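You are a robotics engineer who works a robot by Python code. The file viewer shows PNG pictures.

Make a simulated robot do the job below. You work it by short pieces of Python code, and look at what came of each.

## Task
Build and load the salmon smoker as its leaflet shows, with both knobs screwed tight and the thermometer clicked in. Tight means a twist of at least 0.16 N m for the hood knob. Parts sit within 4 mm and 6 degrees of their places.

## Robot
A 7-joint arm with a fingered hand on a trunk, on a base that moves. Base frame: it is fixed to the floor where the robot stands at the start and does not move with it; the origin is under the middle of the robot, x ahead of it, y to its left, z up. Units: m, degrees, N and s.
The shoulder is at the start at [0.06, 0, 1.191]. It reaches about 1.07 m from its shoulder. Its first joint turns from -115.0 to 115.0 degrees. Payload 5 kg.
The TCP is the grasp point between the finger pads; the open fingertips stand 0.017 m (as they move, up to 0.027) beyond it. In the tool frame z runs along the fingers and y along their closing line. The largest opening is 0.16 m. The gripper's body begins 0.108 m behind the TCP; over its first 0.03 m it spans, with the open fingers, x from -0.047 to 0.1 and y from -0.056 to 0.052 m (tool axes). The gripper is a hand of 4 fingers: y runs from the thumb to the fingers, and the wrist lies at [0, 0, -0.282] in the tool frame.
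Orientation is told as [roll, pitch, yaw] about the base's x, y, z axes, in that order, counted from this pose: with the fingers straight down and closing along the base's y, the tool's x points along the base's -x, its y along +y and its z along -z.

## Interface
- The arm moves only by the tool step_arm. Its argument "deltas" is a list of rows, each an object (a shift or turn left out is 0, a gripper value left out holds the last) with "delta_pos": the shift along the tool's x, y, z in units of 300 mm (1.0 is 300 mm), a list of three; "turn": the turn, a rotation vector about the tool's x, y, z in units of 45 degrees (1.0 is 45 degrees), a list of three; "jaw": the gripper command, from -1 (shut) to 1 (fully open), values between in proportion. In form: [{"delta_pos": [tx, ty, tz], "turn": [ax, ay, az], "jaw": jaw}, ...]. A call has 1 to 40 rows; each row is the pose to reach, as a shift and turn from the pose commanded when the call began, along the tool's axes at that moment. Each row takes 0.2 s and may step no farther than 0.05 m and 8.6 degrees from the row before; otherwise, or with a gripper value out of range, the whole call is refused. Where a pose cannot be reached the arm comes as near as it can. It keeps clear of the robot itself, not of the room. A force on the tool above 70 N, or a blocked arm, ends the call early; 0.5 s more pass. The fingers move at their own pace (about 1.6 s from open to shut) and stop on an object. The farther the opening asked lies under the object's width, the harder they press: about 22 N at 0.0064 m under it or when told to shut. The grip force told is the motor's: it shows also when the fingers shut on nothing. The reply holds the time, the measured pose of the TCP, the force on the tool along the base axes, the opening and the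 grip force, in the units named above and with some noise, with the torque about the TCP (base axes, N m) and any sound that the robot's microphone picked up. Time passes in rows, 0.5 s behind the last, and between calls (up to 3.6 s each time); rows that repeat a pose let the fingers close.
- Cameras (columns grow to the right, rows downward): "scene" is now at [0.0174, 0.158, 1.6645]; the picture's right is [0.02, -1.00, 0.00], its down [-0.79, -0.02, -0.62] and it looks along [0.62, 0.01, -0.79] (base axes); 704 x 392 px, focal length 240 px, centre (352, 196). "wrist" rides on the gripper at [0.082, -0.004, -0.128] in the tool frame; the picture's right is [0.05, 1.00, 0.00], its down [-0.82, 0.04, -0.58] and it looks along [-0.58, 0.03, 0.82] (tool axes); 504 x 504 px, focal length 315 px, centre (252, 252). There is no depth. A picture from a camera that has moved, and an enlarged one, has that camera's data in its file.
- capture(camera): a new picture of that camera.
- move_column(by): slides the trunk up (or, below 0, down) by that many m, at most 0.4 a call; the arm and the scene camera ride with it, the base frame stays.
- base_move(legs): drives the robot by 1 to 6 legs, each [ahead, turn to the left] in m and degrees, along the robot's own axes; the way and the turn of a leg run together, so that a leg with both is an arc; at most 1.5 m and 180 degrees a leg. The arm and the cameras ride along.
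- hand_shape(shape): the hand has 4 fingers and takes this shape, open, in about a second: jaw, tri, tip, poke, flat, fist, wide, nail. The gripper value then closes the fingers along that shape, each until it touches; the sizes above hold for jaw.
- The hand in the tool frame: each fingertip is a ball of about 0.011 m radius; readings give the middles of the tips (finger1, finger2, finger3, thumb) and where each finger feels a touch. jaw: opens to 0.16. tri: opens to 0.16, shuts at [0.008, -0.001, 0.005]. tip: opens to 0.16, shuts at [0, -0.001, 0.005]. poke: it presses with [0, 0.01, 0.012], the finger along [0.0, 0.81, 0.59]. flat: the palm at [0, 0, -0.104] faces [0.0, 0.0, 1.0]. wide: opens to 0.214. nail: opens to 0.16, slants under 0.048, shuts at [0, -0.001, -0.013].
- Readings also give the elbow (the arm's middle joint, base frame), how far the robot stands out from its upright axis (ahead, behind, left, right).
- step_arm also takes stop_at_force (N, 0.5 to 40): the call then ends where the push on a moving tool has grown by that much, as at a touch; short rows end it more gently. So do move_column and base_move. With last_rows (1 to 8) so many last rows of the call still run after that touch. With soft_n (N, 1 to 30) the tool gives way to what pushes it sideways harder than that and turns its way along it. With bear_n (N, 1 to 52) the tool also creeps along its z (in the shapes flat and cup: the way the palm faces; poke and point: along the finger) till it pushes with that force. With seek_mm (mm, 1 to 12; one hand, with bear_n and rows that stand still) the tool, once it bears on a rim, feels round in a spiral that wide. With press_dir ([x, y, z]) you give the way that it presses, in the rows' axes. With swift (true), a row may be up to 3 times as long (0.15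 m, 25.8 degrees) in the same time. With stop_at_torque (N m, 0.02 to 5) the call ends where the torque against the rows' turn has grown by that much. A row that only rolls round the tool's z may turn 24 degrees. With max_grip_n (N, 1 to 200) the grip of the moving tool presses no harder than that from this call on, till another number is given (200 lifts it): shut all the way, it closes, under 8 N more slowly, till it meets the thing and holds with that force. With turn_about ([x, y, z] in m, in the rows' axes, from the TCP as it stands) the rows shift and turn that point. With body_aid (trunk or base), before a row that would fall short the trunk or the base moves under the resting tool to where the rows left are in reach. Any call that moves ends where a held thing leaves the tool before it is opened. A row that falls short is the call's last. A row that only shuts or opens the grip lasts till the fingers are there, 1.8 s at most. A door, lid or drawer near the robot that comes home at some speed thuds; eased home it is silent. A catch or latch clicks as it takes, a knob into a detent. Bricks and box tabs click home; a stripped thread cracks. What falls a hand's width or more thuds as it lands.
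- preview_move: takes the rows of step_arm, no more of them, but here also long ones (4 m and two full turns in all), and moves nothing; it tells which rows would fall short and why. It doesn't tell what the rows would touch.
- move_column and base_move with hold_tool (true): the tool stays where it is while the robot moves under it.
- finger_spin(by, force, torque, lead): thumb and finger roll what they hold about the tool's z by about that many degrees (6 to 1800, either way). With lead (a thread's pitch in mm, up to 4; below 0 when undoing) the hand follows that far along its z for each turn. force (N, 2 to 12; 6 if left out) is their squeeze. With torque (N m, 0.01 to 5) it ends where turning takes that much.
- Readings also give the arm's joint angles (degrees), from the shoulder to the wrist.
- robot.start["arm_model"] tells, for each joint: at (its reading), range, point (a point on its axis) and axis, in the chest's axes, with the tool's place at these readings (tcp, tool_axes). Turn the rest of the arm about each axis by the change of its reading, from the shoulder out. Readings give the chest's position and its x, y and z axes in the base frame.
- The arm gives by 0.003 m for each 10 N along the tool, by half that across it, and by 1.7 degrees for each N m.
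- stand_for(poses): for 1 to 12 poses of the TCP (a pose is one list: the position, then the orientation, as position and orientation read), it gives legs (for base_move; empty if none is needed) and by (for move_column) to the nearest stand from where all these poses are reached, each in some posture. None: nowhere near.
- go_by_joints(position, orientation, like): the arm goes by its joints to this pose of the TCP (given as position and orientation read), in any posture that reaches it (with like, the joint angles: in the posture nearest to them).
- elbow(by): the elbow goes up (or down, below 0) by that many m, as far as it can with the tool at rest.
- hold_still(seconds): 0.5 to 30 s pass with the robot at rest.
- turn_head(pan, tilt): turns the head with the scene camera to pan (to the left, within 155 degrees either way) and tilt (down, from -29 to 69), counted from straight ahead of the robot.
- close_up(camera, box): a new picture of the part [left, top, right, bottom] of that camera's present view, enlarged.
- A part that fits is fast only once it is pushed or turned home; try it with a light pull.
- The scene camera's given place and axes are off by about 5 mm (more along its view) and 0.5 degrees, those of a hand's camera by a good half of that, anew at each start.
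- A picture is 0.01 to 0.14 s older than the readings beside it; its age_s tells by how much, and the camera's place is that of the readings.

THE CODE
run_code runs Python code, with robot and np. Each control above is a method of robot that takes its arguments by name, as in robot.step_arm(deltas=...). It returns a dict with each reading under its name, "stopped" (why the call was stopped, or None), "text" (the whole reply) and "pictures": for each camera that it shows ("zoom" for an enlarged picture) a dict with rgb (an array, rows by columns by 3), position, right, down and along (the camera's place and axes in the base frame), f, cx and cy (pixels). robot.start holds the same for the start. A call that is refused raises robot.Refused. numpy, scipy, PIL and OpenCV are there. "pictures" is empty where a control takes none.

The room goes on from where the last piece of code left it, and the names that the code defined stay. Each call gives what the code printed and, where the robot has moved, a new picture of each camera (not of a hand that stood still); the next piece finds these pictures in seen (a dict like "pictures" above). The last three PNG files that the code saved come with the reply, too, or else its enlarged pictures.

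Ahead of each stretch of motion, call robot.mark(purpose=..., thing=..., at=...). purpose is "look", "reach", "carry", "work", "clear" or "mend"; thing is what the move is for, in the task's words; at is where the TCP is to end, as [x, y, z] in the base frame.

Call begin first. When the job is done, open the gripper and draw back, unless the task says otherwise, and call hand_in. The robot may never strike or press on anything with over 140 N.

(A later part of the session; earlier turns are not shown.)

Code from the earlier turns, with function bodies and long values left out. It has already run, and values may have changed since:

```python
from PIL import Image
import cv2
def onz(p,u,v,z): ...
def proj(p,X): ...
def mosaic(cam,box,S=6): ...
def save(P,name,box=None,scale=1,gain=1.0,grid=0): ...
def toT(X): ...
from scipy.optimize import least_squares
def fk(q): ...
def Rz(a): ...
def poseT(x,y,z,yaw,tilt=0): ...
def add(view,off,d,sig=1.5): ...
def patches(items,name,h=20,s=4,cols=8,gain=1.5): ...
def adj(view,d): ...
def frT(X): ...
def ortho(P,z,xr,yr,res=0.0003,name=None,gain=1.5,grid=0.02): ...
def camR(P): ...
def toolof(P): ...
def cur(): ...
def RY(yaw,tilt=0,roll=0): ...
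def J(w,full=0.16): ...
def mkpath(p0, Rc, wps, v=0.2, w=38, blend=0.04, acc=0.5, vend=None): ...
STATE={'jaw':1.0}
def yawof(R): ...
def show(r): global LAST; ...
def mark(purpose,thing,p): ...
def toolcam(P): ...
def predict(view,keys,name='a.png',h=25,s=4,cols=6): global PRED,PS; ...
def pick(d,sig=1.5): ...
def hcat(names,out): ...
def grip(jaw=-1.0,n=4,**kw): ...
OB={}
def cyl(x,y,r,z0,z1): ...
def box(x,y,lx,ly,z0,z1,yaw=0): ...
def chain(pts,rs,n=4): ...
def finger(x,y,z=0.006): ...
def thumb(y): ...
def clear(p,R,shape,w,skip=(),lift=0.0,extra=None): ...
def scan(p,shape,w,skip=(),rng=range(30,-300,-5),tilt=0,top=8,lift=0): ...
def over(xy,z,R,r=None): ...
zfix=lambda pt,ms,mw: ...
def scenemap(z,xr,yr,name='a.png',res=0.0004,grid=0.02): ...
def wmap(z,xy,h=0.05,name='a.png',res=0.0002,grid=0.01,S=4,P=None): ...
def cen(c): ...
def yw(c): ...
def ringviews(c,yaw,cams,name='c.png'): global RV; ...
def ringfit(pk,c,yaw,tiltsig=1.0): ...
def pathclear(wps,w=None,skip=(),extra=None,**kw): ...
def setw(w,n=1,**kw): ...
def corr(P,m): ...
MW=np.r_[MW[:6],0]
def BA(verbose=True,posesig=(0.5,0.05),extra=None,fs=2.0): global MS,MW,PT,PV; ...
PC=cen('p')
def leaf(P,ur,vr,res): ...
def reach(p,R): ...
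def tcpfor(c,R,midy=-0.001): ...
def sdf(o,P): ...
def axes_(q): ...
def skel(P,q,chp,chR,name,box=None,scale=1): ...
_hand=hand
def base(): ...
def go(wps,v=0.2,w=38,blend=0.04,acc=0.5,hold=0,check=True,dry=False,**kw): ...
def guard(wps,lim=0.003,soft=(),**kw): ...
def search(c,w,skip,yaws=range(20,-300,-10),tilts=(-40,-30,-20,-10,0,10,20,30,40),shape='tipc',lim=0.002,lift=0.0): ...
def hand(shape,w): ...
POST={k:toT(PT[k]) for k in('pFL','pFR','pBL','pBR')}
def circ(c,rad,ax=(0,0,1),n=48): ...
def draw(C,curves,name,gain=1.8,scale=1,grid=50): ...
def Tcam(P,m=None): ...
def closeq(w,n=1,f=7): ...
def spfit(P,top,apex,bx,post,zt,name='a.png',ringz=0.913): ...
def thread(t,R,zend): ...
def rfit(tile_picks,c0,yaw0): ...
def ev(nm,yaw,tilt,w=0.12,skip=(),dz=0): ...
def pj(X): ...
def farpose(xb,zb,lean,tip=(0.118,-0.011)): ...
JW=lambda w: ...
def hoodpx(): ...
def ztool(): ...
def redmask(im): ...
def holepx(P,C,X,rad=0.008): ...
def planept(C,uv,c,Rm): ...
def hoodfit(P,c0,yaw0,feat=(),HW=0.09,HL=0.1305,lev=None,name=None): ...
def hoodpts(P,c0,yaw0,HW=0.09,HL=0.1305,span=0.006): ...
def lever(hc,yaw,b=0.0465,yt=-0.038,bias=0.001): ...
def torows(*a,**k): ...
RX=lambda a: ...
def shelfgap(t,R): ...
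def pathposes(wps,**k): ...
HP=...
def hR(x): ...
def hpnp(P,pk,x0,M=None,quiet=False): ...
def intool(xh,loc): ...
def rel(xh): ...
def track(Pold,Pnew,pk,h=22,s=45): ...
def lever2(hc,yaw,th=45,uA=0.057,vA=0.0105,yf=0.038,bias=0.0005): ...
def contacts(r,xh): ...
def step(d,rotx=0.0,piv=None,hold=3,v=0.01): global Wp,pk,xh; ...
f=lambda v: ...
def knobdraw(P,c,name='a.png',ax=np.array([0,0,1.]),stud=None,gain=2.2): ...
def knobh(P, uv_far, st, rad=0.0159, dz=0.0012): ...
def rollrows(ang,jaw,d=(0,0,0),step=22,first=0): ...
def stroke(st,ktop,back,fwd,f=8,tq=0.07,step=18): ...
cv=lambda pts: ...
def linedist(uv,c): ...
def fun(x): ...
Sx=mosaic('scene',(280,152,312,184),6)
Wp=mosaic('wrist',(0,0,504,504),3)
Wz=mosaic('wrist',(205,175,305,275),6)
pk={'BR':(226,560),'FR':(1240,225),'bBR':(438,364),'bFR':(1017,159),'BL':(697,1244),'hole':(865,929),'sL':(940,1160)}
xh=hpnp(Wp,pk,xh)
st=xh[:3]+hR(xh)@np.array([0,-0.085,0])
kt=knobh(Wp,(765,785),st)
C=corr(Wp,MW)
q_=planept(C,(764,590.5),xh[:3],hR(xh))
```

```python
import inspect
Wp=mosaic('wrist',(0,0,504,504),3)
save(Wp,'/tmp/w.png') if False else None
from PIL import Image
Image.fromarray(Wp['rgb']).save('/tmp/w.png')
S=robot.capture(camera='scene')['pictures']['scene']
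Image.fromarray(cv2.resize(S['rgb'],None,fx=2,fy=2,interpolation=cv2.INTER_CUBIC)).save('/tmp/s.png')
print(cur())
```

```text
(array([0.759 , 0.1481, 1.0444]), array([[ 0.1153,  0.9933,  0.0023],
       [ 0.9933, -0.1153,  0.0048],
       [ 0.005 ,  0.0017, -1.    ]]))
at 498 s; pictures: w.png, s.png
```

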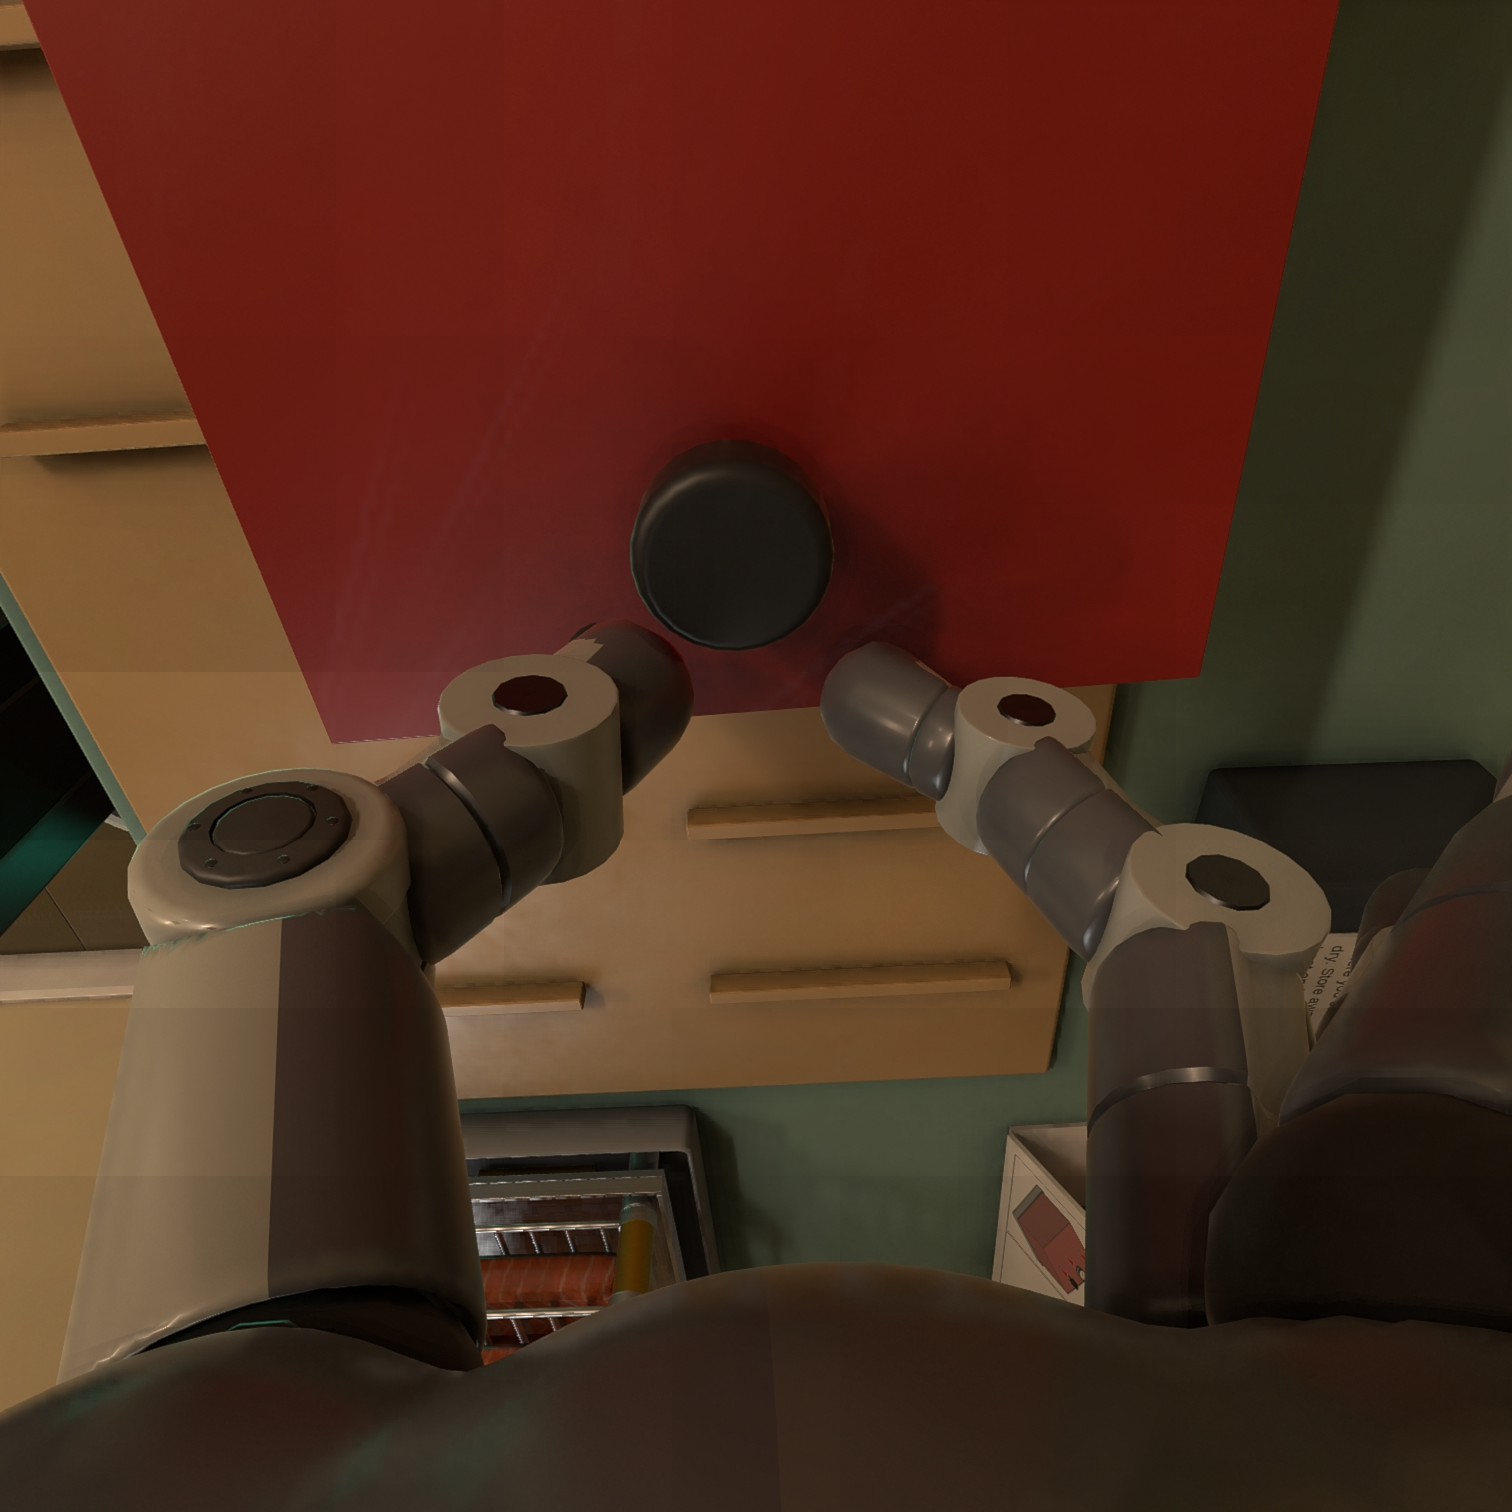

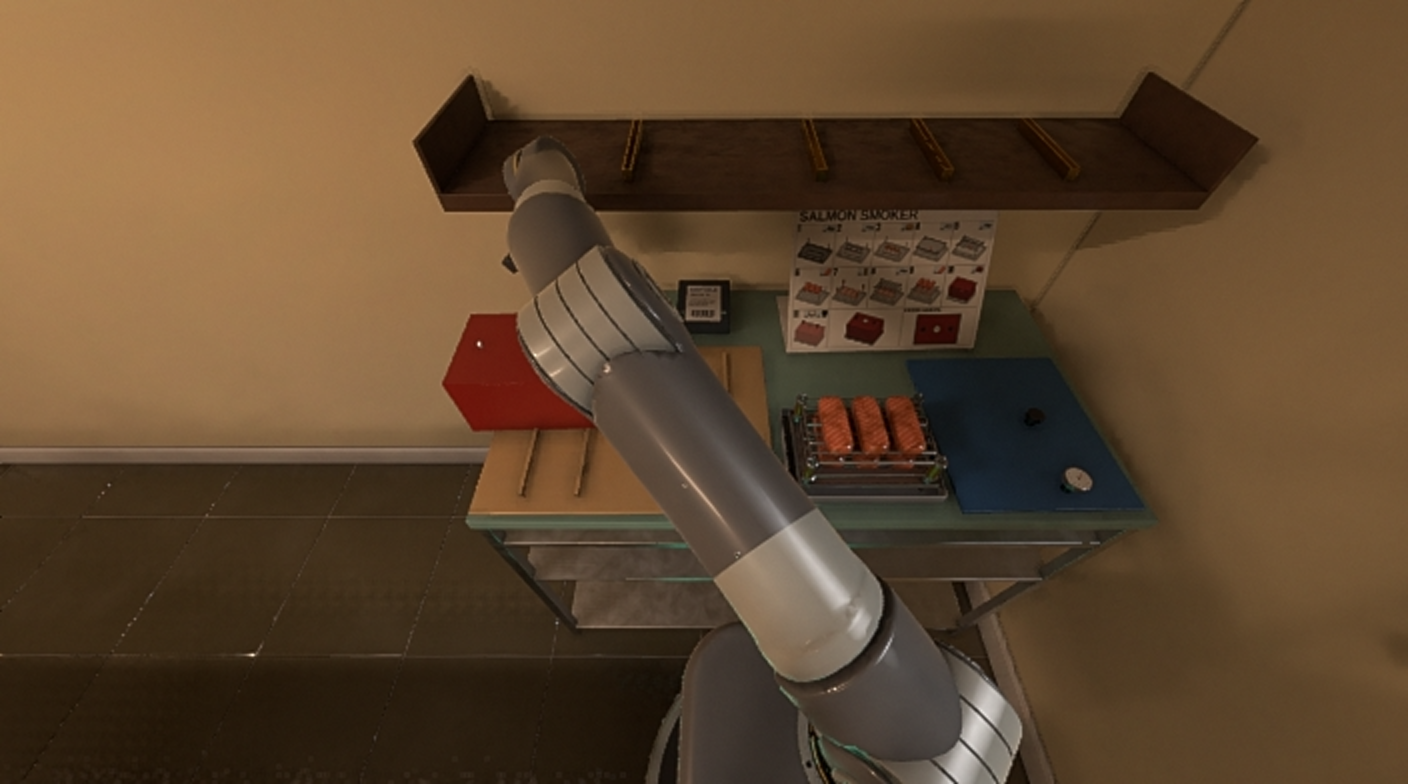

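```python
C=corr(Wp,MW)
for z in (1.0125,1.0135,1.0145):
    a=toT(onz(C,331,743,z)); b=toT(onz(C,1199,676,z)); a2=toT(onz(C,24,0,z)); b2=toT(onz(C,1338,0,z))
    yaw_=np.degrees(np.arctan2((b-a)[1],(b-a)[0]))
    e=(a+b)/2; hc=e+Rz(yaw_)@np.array([0,0.1305,0]); st=e+Rz(yaw_)@np.array([0,0.0455,0])
    print(z,a.round(4),b.round(4),'w',np.linalg.norm(b-a).round(4),'yaw',round(yaw_,2),'side yaws',np.degrees(np.arctan2(-(a2-a)[0],(a2-a)[1])).round(2),np.degrees(np.arctan2(-(b2-b)[0],(b2-b)[1])).round(2),'hc',hc.round(4),'st',st.round(4))
z=1.0135
a=toT(onz(C,331,743,z)); b=toT(onz(C,1199,676,z)); yaw_=np.degrees(np.arctan2((b-a)[1],(b-a)[0])); e=(a+b)/2; hc=e+Rz(yaw_)@np.array([0,0.1305,0]); st=e+Rz(yaw_)@np.array([0,0.0455,0])
print('knob top above hood',knobh(Wp,(738,650),st))
knobdraw(Wp,st+[0,0,0.029],name='/tmp/a.png',stud=st)
im=np.array(Image.open('/tmp/a.png'))[500:1150,750:1450]; Image.fromarray(im).save('/tmp/a.png')
print(LAST['text'])
```

```text
1.0125 [0.6641 0.1263 1.0125] [0.8478 0.1305 1.0125] w 0.1837 yaw 1.31 side yaws 1.06 1.49 hc [0.753  0.2588 1.0125] st [0.7549 0.1739 1.0125]
1.0135 [0.6647 0.1269 1.0135] [0.8473 0.1311 1.0135] w 0.1826 yaw 1.31 side yaws 1.06 1.49 hc [0.753  0.2595 1.0135] st [0.7549 0.1745 1.0135]
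1.0145 [0.6653 0.1276 1.0145] [0.8468 0.1317 1.0145] w 0.1815 yaw 1.31 side yaws 1.06 1.49 hc [0.753  0.2601 1.0145] st [0.755  0.1751 1.0145]
knob top above hood 0.02909999999999946
clock: 497.5
position: [0.5844, 0.508, 1.042]
orientation: [0.2, 0.4, -66.5]
contact_force: [-0.5, -0.4, 0.2]
ft_torque: [0.01, 0.02, -0.02]
grip_width: 0.0196
gripper_force: 0.1
shape: tip
fingertips: [[0.0296, 0.1255, -0.0157], [-0.0002, 0.0199, 0.006], [-0.0296, 0.1222, -0.0134], [-0.0001, -0.0251, 0.0044]]
joint angles: [-50.7, 54.0, -35.7, 58.8, 3.4, 89.1, -1.8]
elbow: [0.3428, 0.2064, 1.3923]
joints allow a turn about the tool's z of: [230.0, -190.0]
trunk travel left (down, up): [-0.801, 0.189]
robot x, y, heading: [0.2007, -0.1433, 28.4]
stands out: [0.791, 0.302, 0.5, 0.345]
chest position: [0.1992, -0.1455, 1.1922]
chest axes: [[0.8794, 0.476, 0.0], [-0.476, 0.8794, -0.0001], [-0.0001, 0.0001, 1.0]]
head pan, tilt: [1.1, 52.0]
stopped in row 12: the held thing left the tool; the commanded pose is now the measured one
at 498 s; pictures: a.png
```

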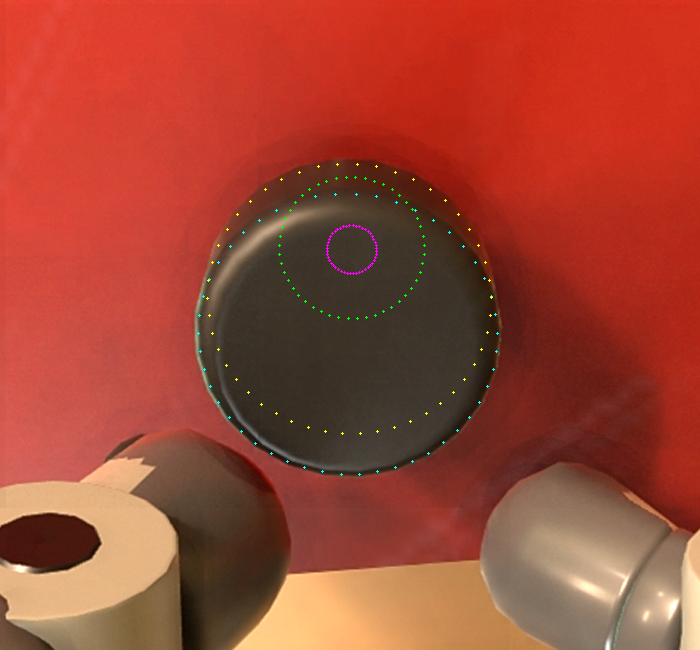

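```python
print({k:v for k,v in OB.items()})
print(POST, PC)
for w in (0.05,0.06,0.07,0.11):
    print(w); print(np.round(_hand('tip',w),4)[:60])
    break
```

```text
{'pFL': ('c', np.float64(0.5399750633124555), np.float64(-0.244459958337745), 0.004, 0.8674999999999999, 0.9724999999999999), 'pFLc': ('c', np.float64(0.5399774160040046), np.float64(-0.24432180597121117), 0.01, 0.865, 0.915), 'pFR': ('c', np.float64(0.5394039276517424), np.float64(-0.4562907118990617), 0.004, 0.8674999999999999, 0.9724999999999999), 'pFRc': ('c', np.float64(0.5393812626176101), np.float64(-0.45632683111324474), 0.01, 0.865, 0.915), 'pBR': ('c', np.float64(0.671545529268956), np.float64(-0.4566426399754445), 0.004, 0.8674999999999999, 0.9724999999999999), 'pBRc': ('c', np.float64(0.6715343012850884), np.float64(-0.4567005865397634), 0.01, 0.865, 0.915), 'pBL': ('c', np.float64(0.672112590074328), np.float64(-0.24481230635317283), 0.004, 0.8674999999999999, 0.9724999999999999), 'pBLc': ('c', np.float64(0.6721456045349953), np.float64(-0.2446937072038537), 0.01, 0.865, 0.915), 'knob1': ('c', 0.681, -0.707, 0.016, 0.8674999999999999, 0.8965), 'thermo': ('c', 0.534, -0.7095, 0.021, 0.8955, 0.9115), 'panL': ('b', np.float64(0.6058), np.float64(-0.21449999999999997), 0.0975, 0.002, 0.8624999999999999, 0.8905, 0), 'panR': ('b', np.float64(0.6058), np.float64(-0.4865), 0.0975, 0.002, 0.8624999999999999, 0.8905, 0), 'panF': ('b', np.float64(0.5103), np.float64(-0.3505), 0.002, 0.138, 0.8624999999999999, 0.8905, 0), 'panB': ('b', np.float64(0.7013), np.float64(-0.3505), 0.002, 0.138, 0.8624999999999999, 0.8905, 0), 'shelf': ('b', 0.98, -0.255, 0.15, 0.61, 1.232, 1.345, 0), 'wall': ('b', 0.6, -1.01, 1.0, 0.1, 0, 3, 0), 'hood': ('b', np.float64(0.7573030869136728), np.float64(0.23057049787464673), 0.045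, 0.06525, 0.867, np.float64(1.014268039729829), np.float64(1.0880191872221467)), 'leaf': ('l',), 'plate': ('b', np.float64(0.6058), np.float64(-0.3505), 0.0795, 0.119, 0.89, 0.9045, 0), 'rack1': ('b', np.float64(0.6058), np.float64(-0.3505), 0.068, 0.108, 0.89, 0.913, 0), 's1L': ('b', np.float64(0.6058), np.float64(-0.2905), 0.055, 0.022, 0.912, 0.937, 0), 's1R': ('b', np.float64(0.6058), np.float64(-0.4105), 0.055, 0.022, 0.912, 0.937, 0), 's1M': ('b', np.float64(0.6058), np.float64(-0.3505), 0.055, 0.022, 0.912, 0.937, 0), 'qFR': ('c', np.float64(0.5393812626176101), np.float64(-0.45632683111324474), 0.009, 0.914, 0.953), 'qBL': ('c', np.float64(0.6721456045349953), np.float64(-0.2446937072038537), 0.009, 0.914, 0.953), 'qBR': ('c', np.float64(0.6715343012850884), np.float64(-0.4567005865397634), 0.009, 0.914, 0.953), 'qFL': ('c', np.float64(0.5399774160040046), np.float64(-0.24432180597121117), 0.009, 0.914, 0.953), 'rack2': ('b', np.float64(0.6057596461104245), np.float64(-0.3505107327070182), 0.035, 0.055, 0.95, 0.96, 0), 's2R': ('b', np.float64(0.6057596461104245), np.float64(-0.4105107327070182), 0.0275, 0.011, 0.957, 0.982, 0), 's2L': ('b', np.float64(0.6057596461104245), np.float64(-0.2905107327070182), 0.0275, 0.011, 0.957, 0.982, 0), 's2M': ('b', np.float64(0.6057596461104245), np.float64(-0.3505107327070182), 0.0275, 0.011, 0.957, 0.982, 0), 'stud1': ('c', np.float64(0.7556890749632844), np.float64(0.31555517276032247), 0.003, 1.01, 1.0265), 'stud2': ('c', np.float64(0.7589170988640611), np.float64(0.145585822988971), 0.003, 1.01, 1.0265)}
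{'pFL': array([ 0.54  , -0.2443,  0.9722]), 'pFR': array([ 0.5394, -0.4563,  0.9722]), 'pBL': array([ 0.6721, -0.2447,  0.9722]), 'pBR': array([ 0.6715, -0.4567,  0.9722])} [ 0.6058 -0.3505  0.9722]
0.05
[[ 0.      0.035   0.006   0.0115]
 [ 0.      0.0391  0.0007  0.0118]
 [ 0.      0.0433 -0.0046  0.012 ]
 [ 0.      0.0474 -0.0099  0.0122]
 [ 0.      0.0515 -0.0152  0.0125]
 [ 0.      0.054  -0.0251  0.0131]
 [ 0.      0.0565 -0.035   0.0138]
 [ 0.      0.059  -0.0449  0.0144]
 [ 0.      0.0615 -0.0548  0.015 ]
 [ 0.      0.0561 -0.0699  0.0152]
 [ 0.      0.0508 -0.0849  0.0155]
 [ 0.      0.0454 -0.1     0.0158]
 [ 0.      0.04   -0.115   0.016 ]
 [ 0.     -0.037   0.004   0.012 ]
 [ 0.     -0.0394 -0.0016  0.0125]
 [ 0.     -0.0417 -0.0073  0.013 ]
 [ 0.     -0.0441 -0.0129  0.0135]
 [ 0.     -0.0465 -0.0185  0.014 ]
 [ 0.     -0.0514 -0.0275  0.015 ]
 [ 0.     -0.0564 -0.0364  0.016 ]
 [ 0.     -0.0613 -0.0453  0.017 ]
 [ 0.     -0.0663 -0.0543  0.018 ]
 [ 0.     -0.0584 -0.0694  0.0185]
 [ 0.     -0.0506 -0.0846  0.019 ]
 [ 0.     -0.0428 -0.0998  0.0195]
 [ 0.     -0.035  -0.115   0.02  ]
 [ 0.03    0.124  -0.014   0.0115]
 [ 0.03    0.119  -0.019   0.0118]
 [ 0.03    0.114  -0.024   0.012 ]
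 [ 0.03    0.109  -0.029   0.0122]
 [ 0.03    0.104  -0.034   0.0125]
 [ 0.03    0.0975 -0.042   0.0131]
 [ 0.03    0.091  -0.05    0.0138]
 [ 0.03    0.0845 -0.058   0.0144]
 [ 0.03    0.078  -0.066   0.015 ]
 [ 0.03    0.0685 -0.0782  0.0152]
 [ 0.03    0.059  -0.0905  0.0155]
 [ 0.03    0.0495 -0.1028  0.0158]
 [ 0.03    0.04   -0.115   0.016 ]
 [-0.03    0.124  -0.014   0.0115]
 [-0.03    0.119  -0.019   0.0118]
 [-0.03    0.114  -0.024   0.012 ]
 [-0.03    0.109  -0.029   0.0122]
 [-0.03    0.104  -0.034   0.0125]
 [-0.03    0.0975 -0.042   0.0131]
 [-0.03    0.091  -0.05    0.0138]
 [-0.03    0.0845 -0.058   0.0144]
 [-0.03    0.078  -0.066   0.015 ]
 [-0.03    0.0685 -0.0782  0.0152]
 [-0.03    0.059  -0.0905  0.0155]
 [-0.03    0.0495 -0.1028  0.0158]
 [-0.03    0.04   -0.115   0.016 ]
 [-0.02   -0.02   -0.14    0.038 ]
 [-0.02    0.02   -0.14    0.038 ]
 [ 0.02   -0.02   -0.14    0.038 ]
 [ 0.02    0.02   -0.14    0.038 ]
 [ 0.      0.     -0.19    0.045 ]
 [ 0.      0.     -0.235   0.045 ]
 [ 0.      0.     -0.282   0.058 ]
 [ 0.086  -0.004  -0.135   0.024 ]]
at 498 s; pictures: none, as the robot has not moved
```

```python
hc=np.array([0.753,0.2595,1.0137]); hyaw=1.3
def lever3(hc,hyaw,th=22,kx=0.013,vA=0.0125):
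    K=hc+Rz(hyaw)@np.array([0,-0.085,0]); hy=hyaw-np.degrees(np.arcsin(kx/0.057))
    R=RY(hy,0,-th); ex=R[:,0]; ey=R[:,1]*[1,1,0]; ey/=np.linalg.norm(ey)
    A=K-kx*ex+0.0208*ey+[0,0,vA]; t=A-R@np.array([0,0.040,0.006])
    B=t+R@np.array([0,-0.0415,0.004])
    print('hy',round(hy,1),'thumb x,u,v',(Rz(-hyaw)@(B-hc)+[0,0.1305,0]).round(4),'tcp',t.round(4),'z',R[:,2].round(3),'shelf',round(shelfgap(t,R),3))
    return t,R
tg,Rg=lever3(hc,hyaw)
def hand_tri(w):
    y=w/2+0.011; S=finger(0,y-0.001)+finger(0.03,y-0.001)+thumb(y+0.001)+finger(-0.03,0.124,-0.014)
    return np.array(S)
def hoodgap(p,R,w):
    S=hand_tri(w); Pw=S[:,:3]@R.T+p; L=(Pw-hc)@Rz(hyaw)
    q=np.abs(L-[0,0,-0.073])-[0.09,0.1305,0.073]; d1=np.linalg.norm(np.maximum(q,0),axis=1)+np.minimum(q.max(1),0)-S[:,3]
    rr=np.linalg.norm(L[:,:2]-[0,-0.085],axis=1)-0.016; zz=np.abs(L[:,2]-0.023)-0.006
    d2=np.hypot(np.maximum(rr,0),np.maximum(zz,0))+np.minimum(np.maximum(rr,zz),0)-S[:,3]
    return round(d1.min(),4),round(d2.min(),4)
p0_,R0_=cur()
wps=[(np.array([0.752,0.155,1.062]),RY(-50,0,-8),J(0.13)),(tg+[0,0,0.018],Rg,J(0.098))]
path=mkpath(p0_,R0_,wps,0.1,38,0.03,0.5)
for (p_,R_,j_),jj in zip(path,np.interp(np.arange(len(path)),[0,len(path)//2,len(path)-1],[0.16,0.13,0.098])): print(p_.round(3),round(jj,3),hoodgap(p_,R_,jj),round(shelfgap(p_,R_),3))
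print(hoodgap(tg,Rg,0.098),hoodgap(tg,Rg,0.062))
STATE['aim']=None
go(wps,v=0.1,dry=True)
```

```text
hy -11.9 thumb x,u,v [-0.     -0.0115 -0.0162] tcp [0.7638 0.1537 1.0168] z [ 0.077  0.367 -0.927] shelf 0.034
[0.759 0.148 1.045] 0.16 (np.float64(0.0143), np.float64(0.0559)) 0.025
[0.758 0.149 1.046] 0.156 (np.float64(0.0152), np.float64(0.0575)) 0.028
[0.757 0.15  1.049] 0.151 (np.float64(0.016), np.float64(0.0575)) 0.028
[0.756 0.151 1.051] 0.147 (np.float64(0.0169), np.float64(0.053)) 0.026
[0.755 0.152 1.054] 0.143 (np.float64(0.0179), np.float64(0.0487)) 0.024
[0.754 0.153 1.056] 0.139 (np.float64(0.0197), np.float64(0.045)) 0.024
[0.754 0.153 1.057] 0.134 (np.float64(0.0218), np.float64(0.0419)) 0.024
[0.754 0.154 1.056] 0.13 (np.float64(0.0239), np.float64(0.0391)) 0.024
[0.755 0.154 1.055] 0.125 (np.float64(0.0234), np.float64(0.0363)) 0.026
[0.756 0.154 1.052] 0.121 (np.float64(0.0225), np.float64(0.0331)) 0.027
[0.758 0.154 1.048] 0.116 (np.float64(0.0215), np.float64(0.0294)) 0.029
[0.76  0.154 1.043] 0.112 (np.float64(0.0209), np.float64(0.0252)) 0.032
[0.762 0.154 1.038] 0.107 (np.float64(0.0204), np.float64(0.0208)) 0.034
[0.763 0.154 1.036] 0.103 (np.float64(0.019), np.float64(0.0172)) 0.036
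[0.764 0.154 1.035] 0.098 (np.float64(0.0171), np.float64(0.0145)) 0.036
(np.float64(0.0081), np.float64(0.0118)) (np.float64(0.0009), np.float64(-0.0013))
15 every row is in reach
fingertips at the last pose, as now bent (base frame): [[0.521, 0.611, 1.094], [0.578, 0.536, 1.035], [0.579, 0.629, 1.091], [0.591, 0.496, 1.019]]
at 498 s; pictures: scene, wrist
```

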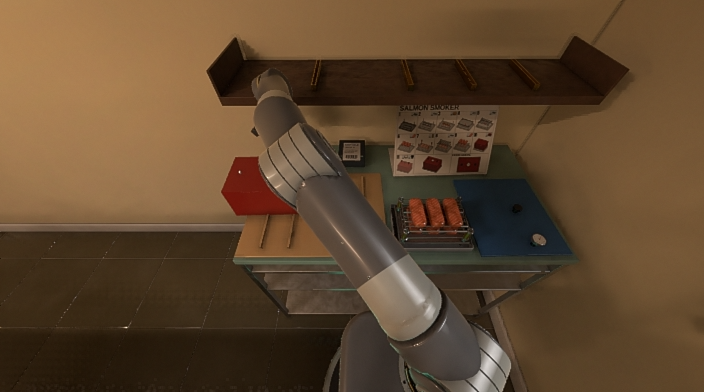

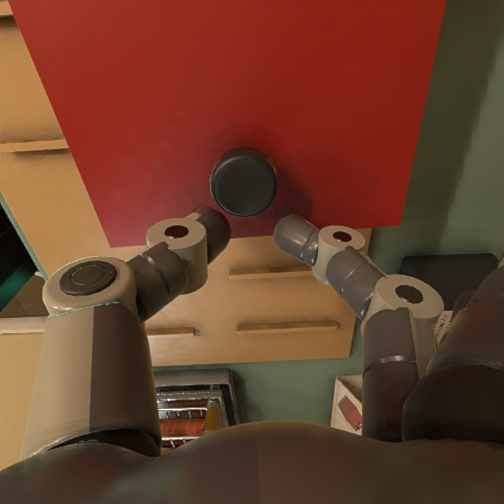

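```python
mark('reach','hood',tg)
r=robot.hand_shape(shape='tri'); STATE.update(shape='tri',jaw=1.0,full=0.16,aim=None); show(r); print(r['fingertips'])
r=go(wps,v=0.1); print(r['fingertips'])
Wp=mosaic('wrist',(0,0,504,504),3); save(Wp,'/tmp/w.png',gain=1.3)
```

```text
T pos [0.7591 0.1481 1.0443] yaw -96.63 z axis [ 0.002   0.0048 -1.    ] | F [ 0.6 -0.4 -0.5] Tq [-0.02 -0.03 -0.01] w 0.1596 gf 0.0 | q [-50.7, 54.0, -35.7, 58.8, 3.4, 89.1, -1.8] stopped None
[[0.0298, 0.0922, 0.0061], [0.0003, 0.0873, 0.0074], [-0.0307, 0.1251, -0.0154], [-0.0001, -0.0878, 0.0058]]
T pos [0.7649 0.1544 1.0344] yaw -11.96 z axis [ 0.0741  0.3747 -0.9242] | F [-0.6 -0.   0.5] Tq [-0.01  0.01 -0.01] w 0.0981 gf 0.1 | q [-30.4, 41.5, -5.2, 78.5, 12.8, 58.2, -85.1] stopped None
    ["joints allow a turn about the tool's z of: [300.0, -120.0]"]
[[0.0297, 0.0581, 0.0057], [-0.0002, 0.0579, 0.0061], [-0.03, 0.1214, -0.0107], [0.0008, -0.0628, 0.0043]]
at 502 s; pictures: scene, wrist, w.png
```

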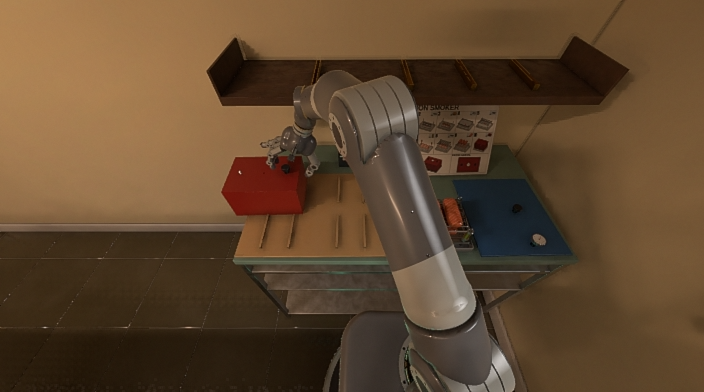

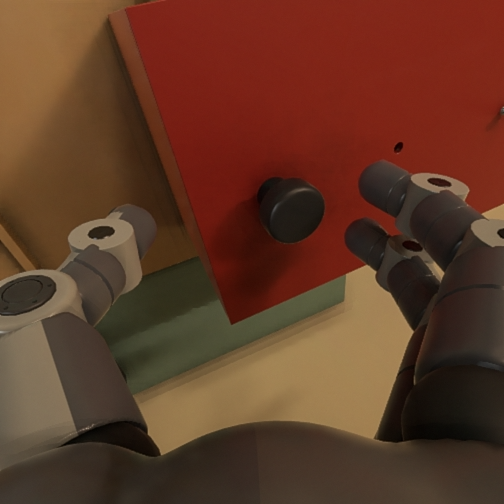

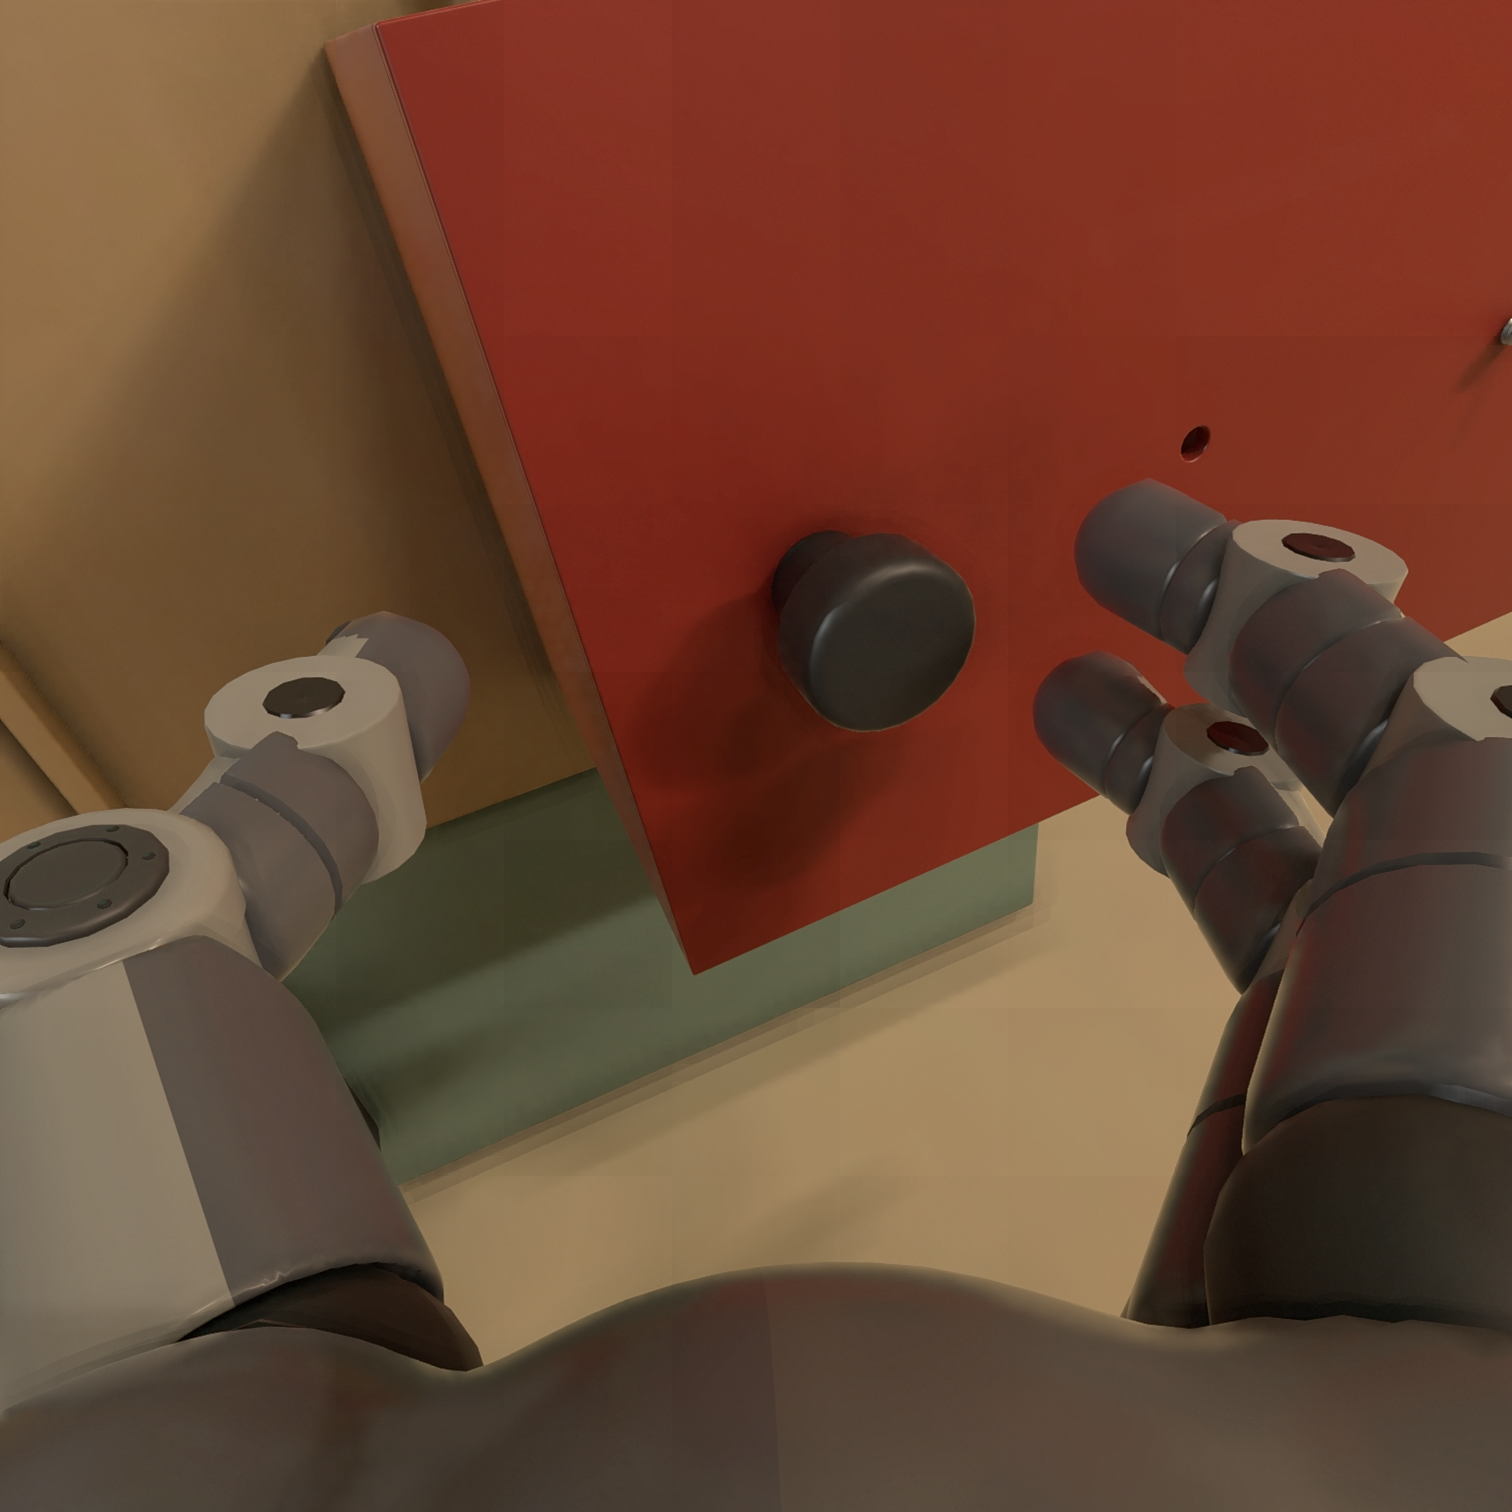

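```python
pk={'FR':(376,24),'bFR':(324,43),'BR':(695,974),'hole':(1195.5,443)}
xh=hpnp(Wp,pk,[0.753,0.2595,1.0137,1.3,0,0])
C=corr(Wp,MW)
def fun4(x): return np.concatenate([np.array(proj(C,frT(x[:3]+Rz(x[3])@np.array(HP[k]))))[:2]-uv for k,uv in pk.items()])
s=least_squares(fun4,xh[:4],x_scale=[1e-3]*3+[1]); print(s.x.round(4),s.fun.round(1))
hc=s.x[:3].copy(); hyaw=s.x[3]
knobdraw(Wp,hc+Rz(hyaw)@np.array([0,-0.085,0.029]),name='/tmp/a.png')
im=np.array(Image.open('/tmp/a.png'))[650:1250,1000:1700]; Image.fromarray(im).save('/tmp/a.png')
tg,Rg=lever3(hc,hyaw)
```

```text
hood [0.7537 0.2604 1.0149 1.296  0.1779 0.0691] res {'FR': [0.3, 0.2], 'bFR': [-0.3, 0.3], 'BR': [-1.1, -0.1], 'hole': [0.7, -0.6]}
[0.7537 0.2605 1.0146 1.2654] [ 1.1 -0.4 -1.5  1.4 -0.7  0.6  0.  -0.9]
hy -11.9 thumb x,u,v [-0.     -0.0115 -0.0162] tcp [0.7645 0.1547 1.0177] z [ 0.077  0.367 -0.927] shelf 0.034
at 502 s; pictures: a.png
```

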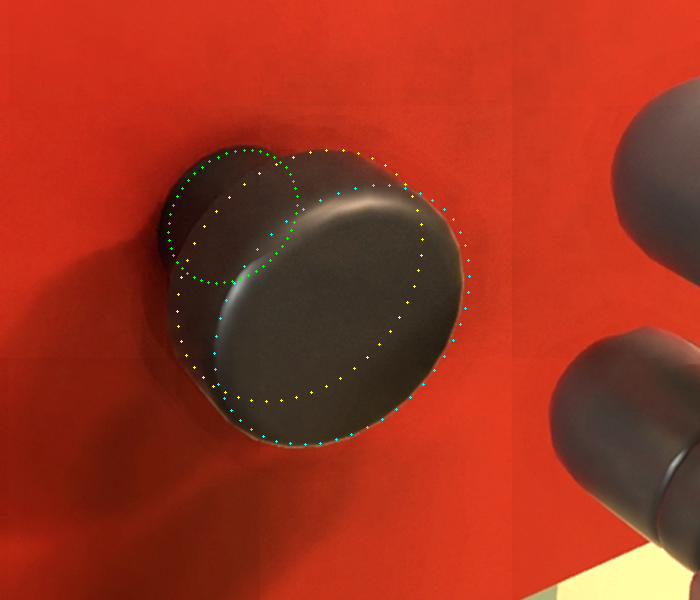

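```python
hc=np.array([0.7537,0.2600,1.0140]); hyaw=1.28
tg,Rg=lever3(hc,hyaw)
STATE['aim']=None
r=go([(tg,Rg,J(0.085))],v=0.04,hold=1)
print(cur()[0]-tg)
r=grip(J(0.05),n=5,max_grip_n=200); print(r.get('touch'))
Wp=mosaic('wrist',(0,0,504,504),3); save(Wp,'/tmp/w.png',gain=1.3)
xh=np.r_[hc,hyaw,0,0]; contacts(r,xh)
```

```text
hy -11.9 thumb x,u,v [-0.     -0.0115 -0.0162] tcp [0.7645 0.1542 1.0171] z [ 0.077  0.367 -0.927] shelf 0.034
T pos [0.7639 0.1535 1.0159] yaw -11.91 z axis [ 0.0741  0.3659 -0.9277] | F [-0.3  0.3  0.2] Tq [0.01 0.02 0.02] w 0.0861 gf 0.1 | q [-31.3, 42.7, -6.3, 79.2, 14.4, 56.6, -85.6] stopped None
    ["joints allow a turn about the tool's z of: [300.0, -120.0]"]
[-0.0006 -0.0007 -0.0012]
T pos [0.7647 0.1531 1.0154] yaw -11.98 z axis [ 0.0757  0.3626 -0.9289] | F [2.5 1.3 0.9] Tq [-0.07  0.12 -0.18] w 0.0528 gf 11.5 | q [-31.5, 42.7, -6.5, 79.0, 14.1, 56.8, -85.4] stopped None
    ['mean force: [0.83, 1.48, 0.95]', 'touch: [[0.0273, 0.0339, 0.0099], [0.0048, 0.0354, -0.0002], -, [0.0022, -0.029, 0.0074]]', "joints allow a turn about the tool's z of: [300.0, -120.0]"]
[[0.0305, 0.0352, 0.0057], [0.0003, 0.0393, 0.0066], [-0.0301, 0.1023, 0.0013], [0.0009, -0.0374, 0.0038]]
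[[0.0273, 0.0339, 0.0099], [0.0048, 0.0354, -0.0002], None, [0.0022, -0.029, 0.0074]]
f1 touch x,u,v [-9.9 63.9  4.8] centre [-13.1  64.3   9.2]
f2 touch x,u,v [11.5 56.5 14.7] centre [17.3 61.4  9.8]
th touch x,u,v [  0.9   0.4 -16.2] centre [  0.1  -8.8 -16. ]
at 506 s; pictures: scene, wrist, w.png
```

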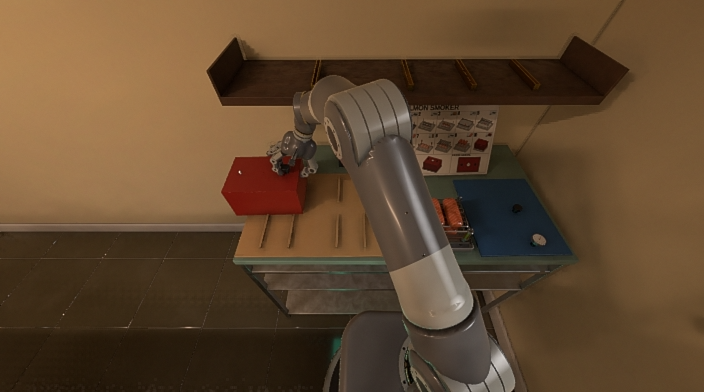

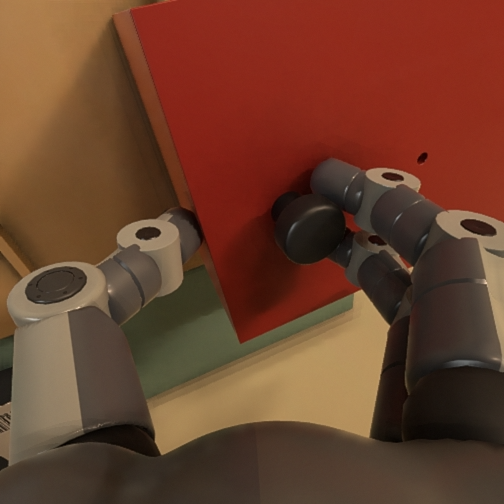

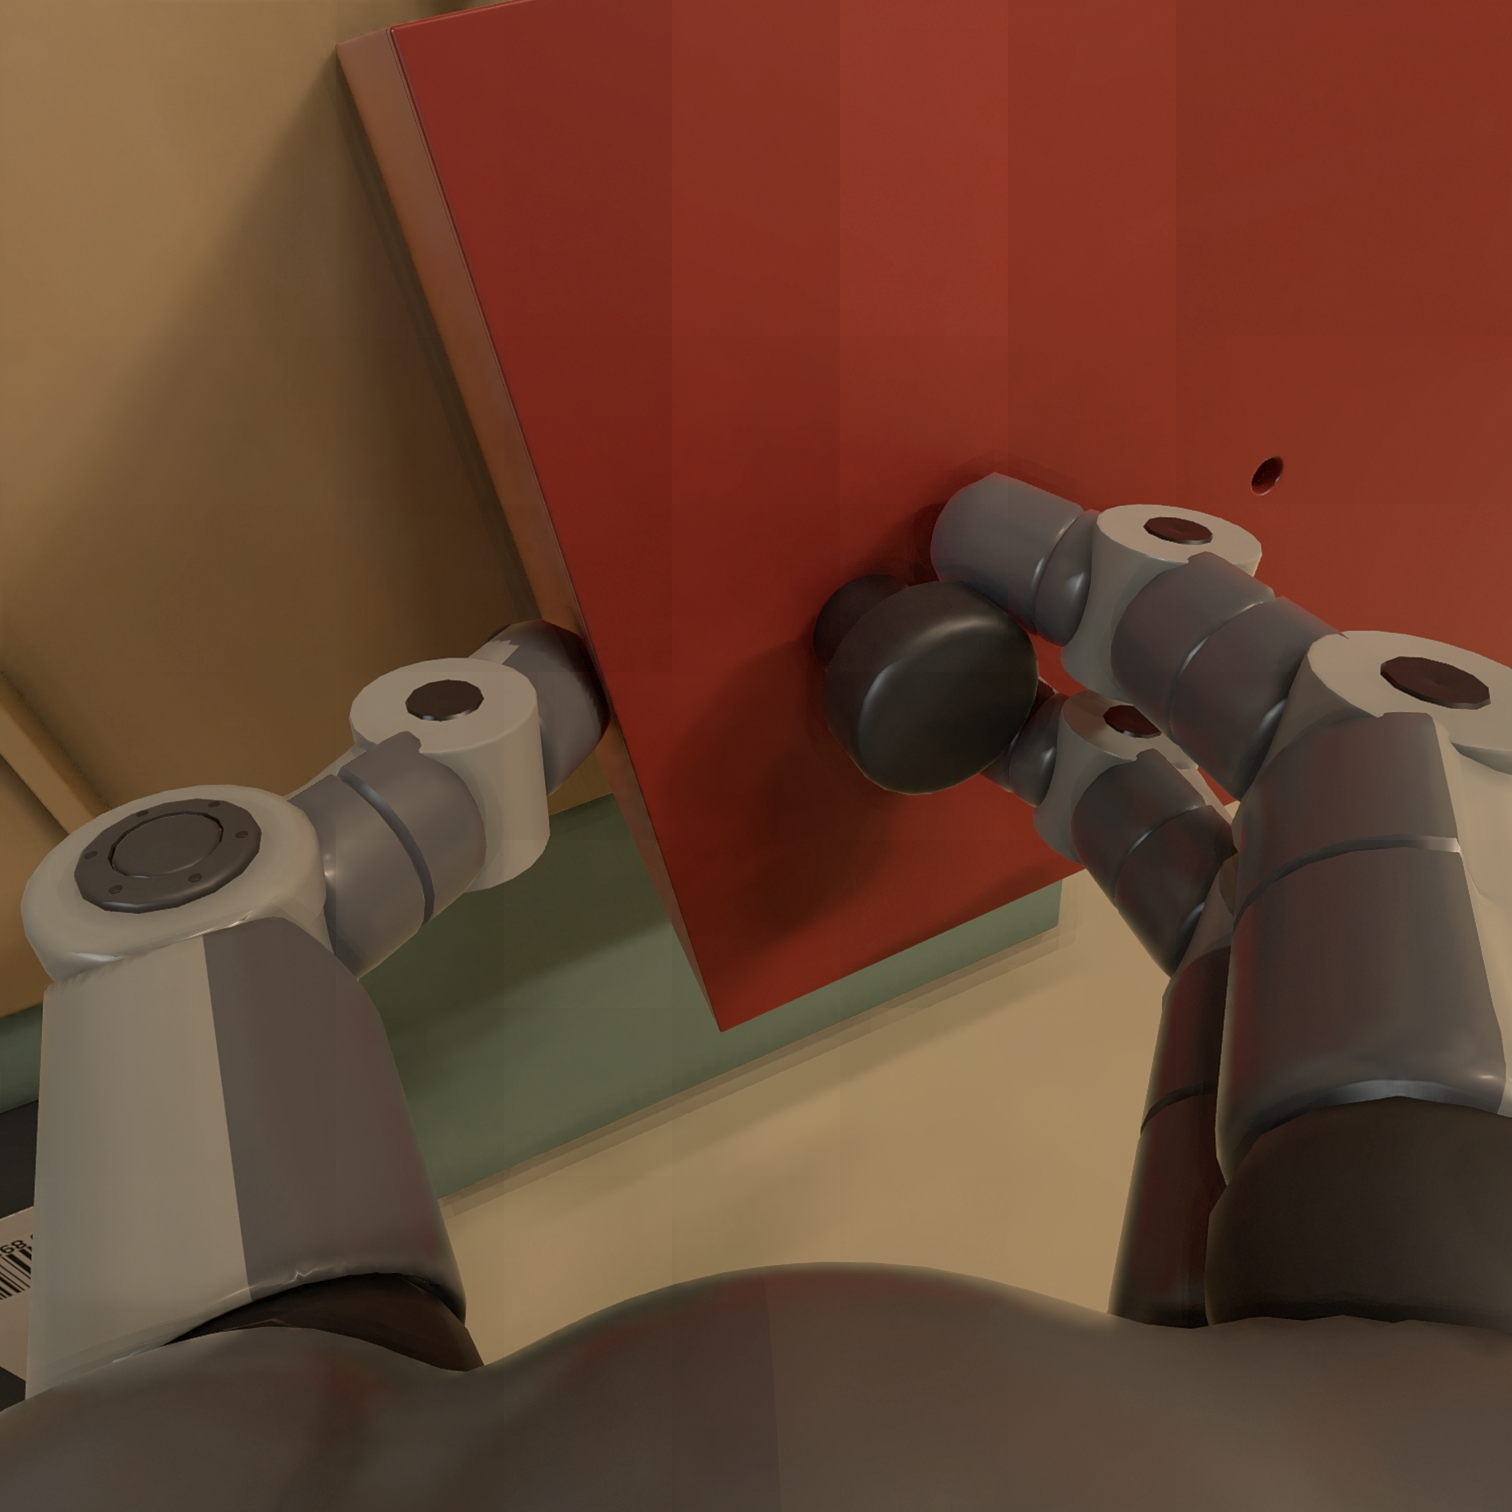

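```python
r=grip(J(0.036),n=3,max_grip_n=200); print(r.get('touch'))
Wn=mosaic('wrist',(0,0,504,504),3)
pk=track(Wp,Wn,{'FR':(390,29),'bFR':(336,46),'BR':(721,1031),'hole':(1267,475.5)}); Wp=Wn
xh=hpnp(Wp,pk,xh); contacts(r,xh)
print(r['gripper_force'])
```

```text
T pos [0.7648 0.1531 1.0155] yaw -12.09 z axis [ 0.0741  0.3627 -0.9289] | F [3.  2.1 2.7] Tq [-0.01  0.24 -0.18] w 0.0521 gf 22.1 | q [-31.5, 42.7, -6.5, 78.9, 14.1, 56.9, -85.3] stopped None
    ['mean force: [2.24, 2.65, 1.54]', 'touch: [[0.0271, 0.0327, 0.0123], [0.0056, 0.0355, -0.0004], -, [0.0025, -0.0289, 0.0068]]', "joints allow a turn about the tool's z of: [300.0, -120.0]"]
[[0.0305, 0.0352, 0.0057], [0.0004, 0.0386, 0.0068], [-0.0294, 0.0948, 0.0032], [0.0009, -0.0374, 0.0038]]
[[0.0271, 0.0327, 0.0123], [0.0056, 0.0355, -0.0004], None, [0.0025, -0.0289, 0.0068]]
FR 0.97 [-2  0]; bFR 0.98 [0 2]; BR 1.0 [0 0]; hole 0.99 [-1. -1.]; 
hood [ 0.7542  0.2589  1.0131  1.2806  0.1795 -0.0701] res {'FR': [0.2, 0.2], 'bFR': [-0.1, 0.1], 'BR': [-0.7, 0.1], 'hole': [0.3, -0.5]}
f1 touch x,u,v [-10.2  64.7   3.4] centre [-13.5  65.4  10.4]
f2 touch x,u,v [10.3 57.8 16.1] centre [16.6 62.  10.5]
th touch x,u,v [  0.1   1.4 -14.2] centre [ -0.5  -7.8 -14.6]
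22.1
at 507 s; pictures: scene, wrist, 2596_zoom.png, 2597_zoom.png, 2598_zoom.png
```

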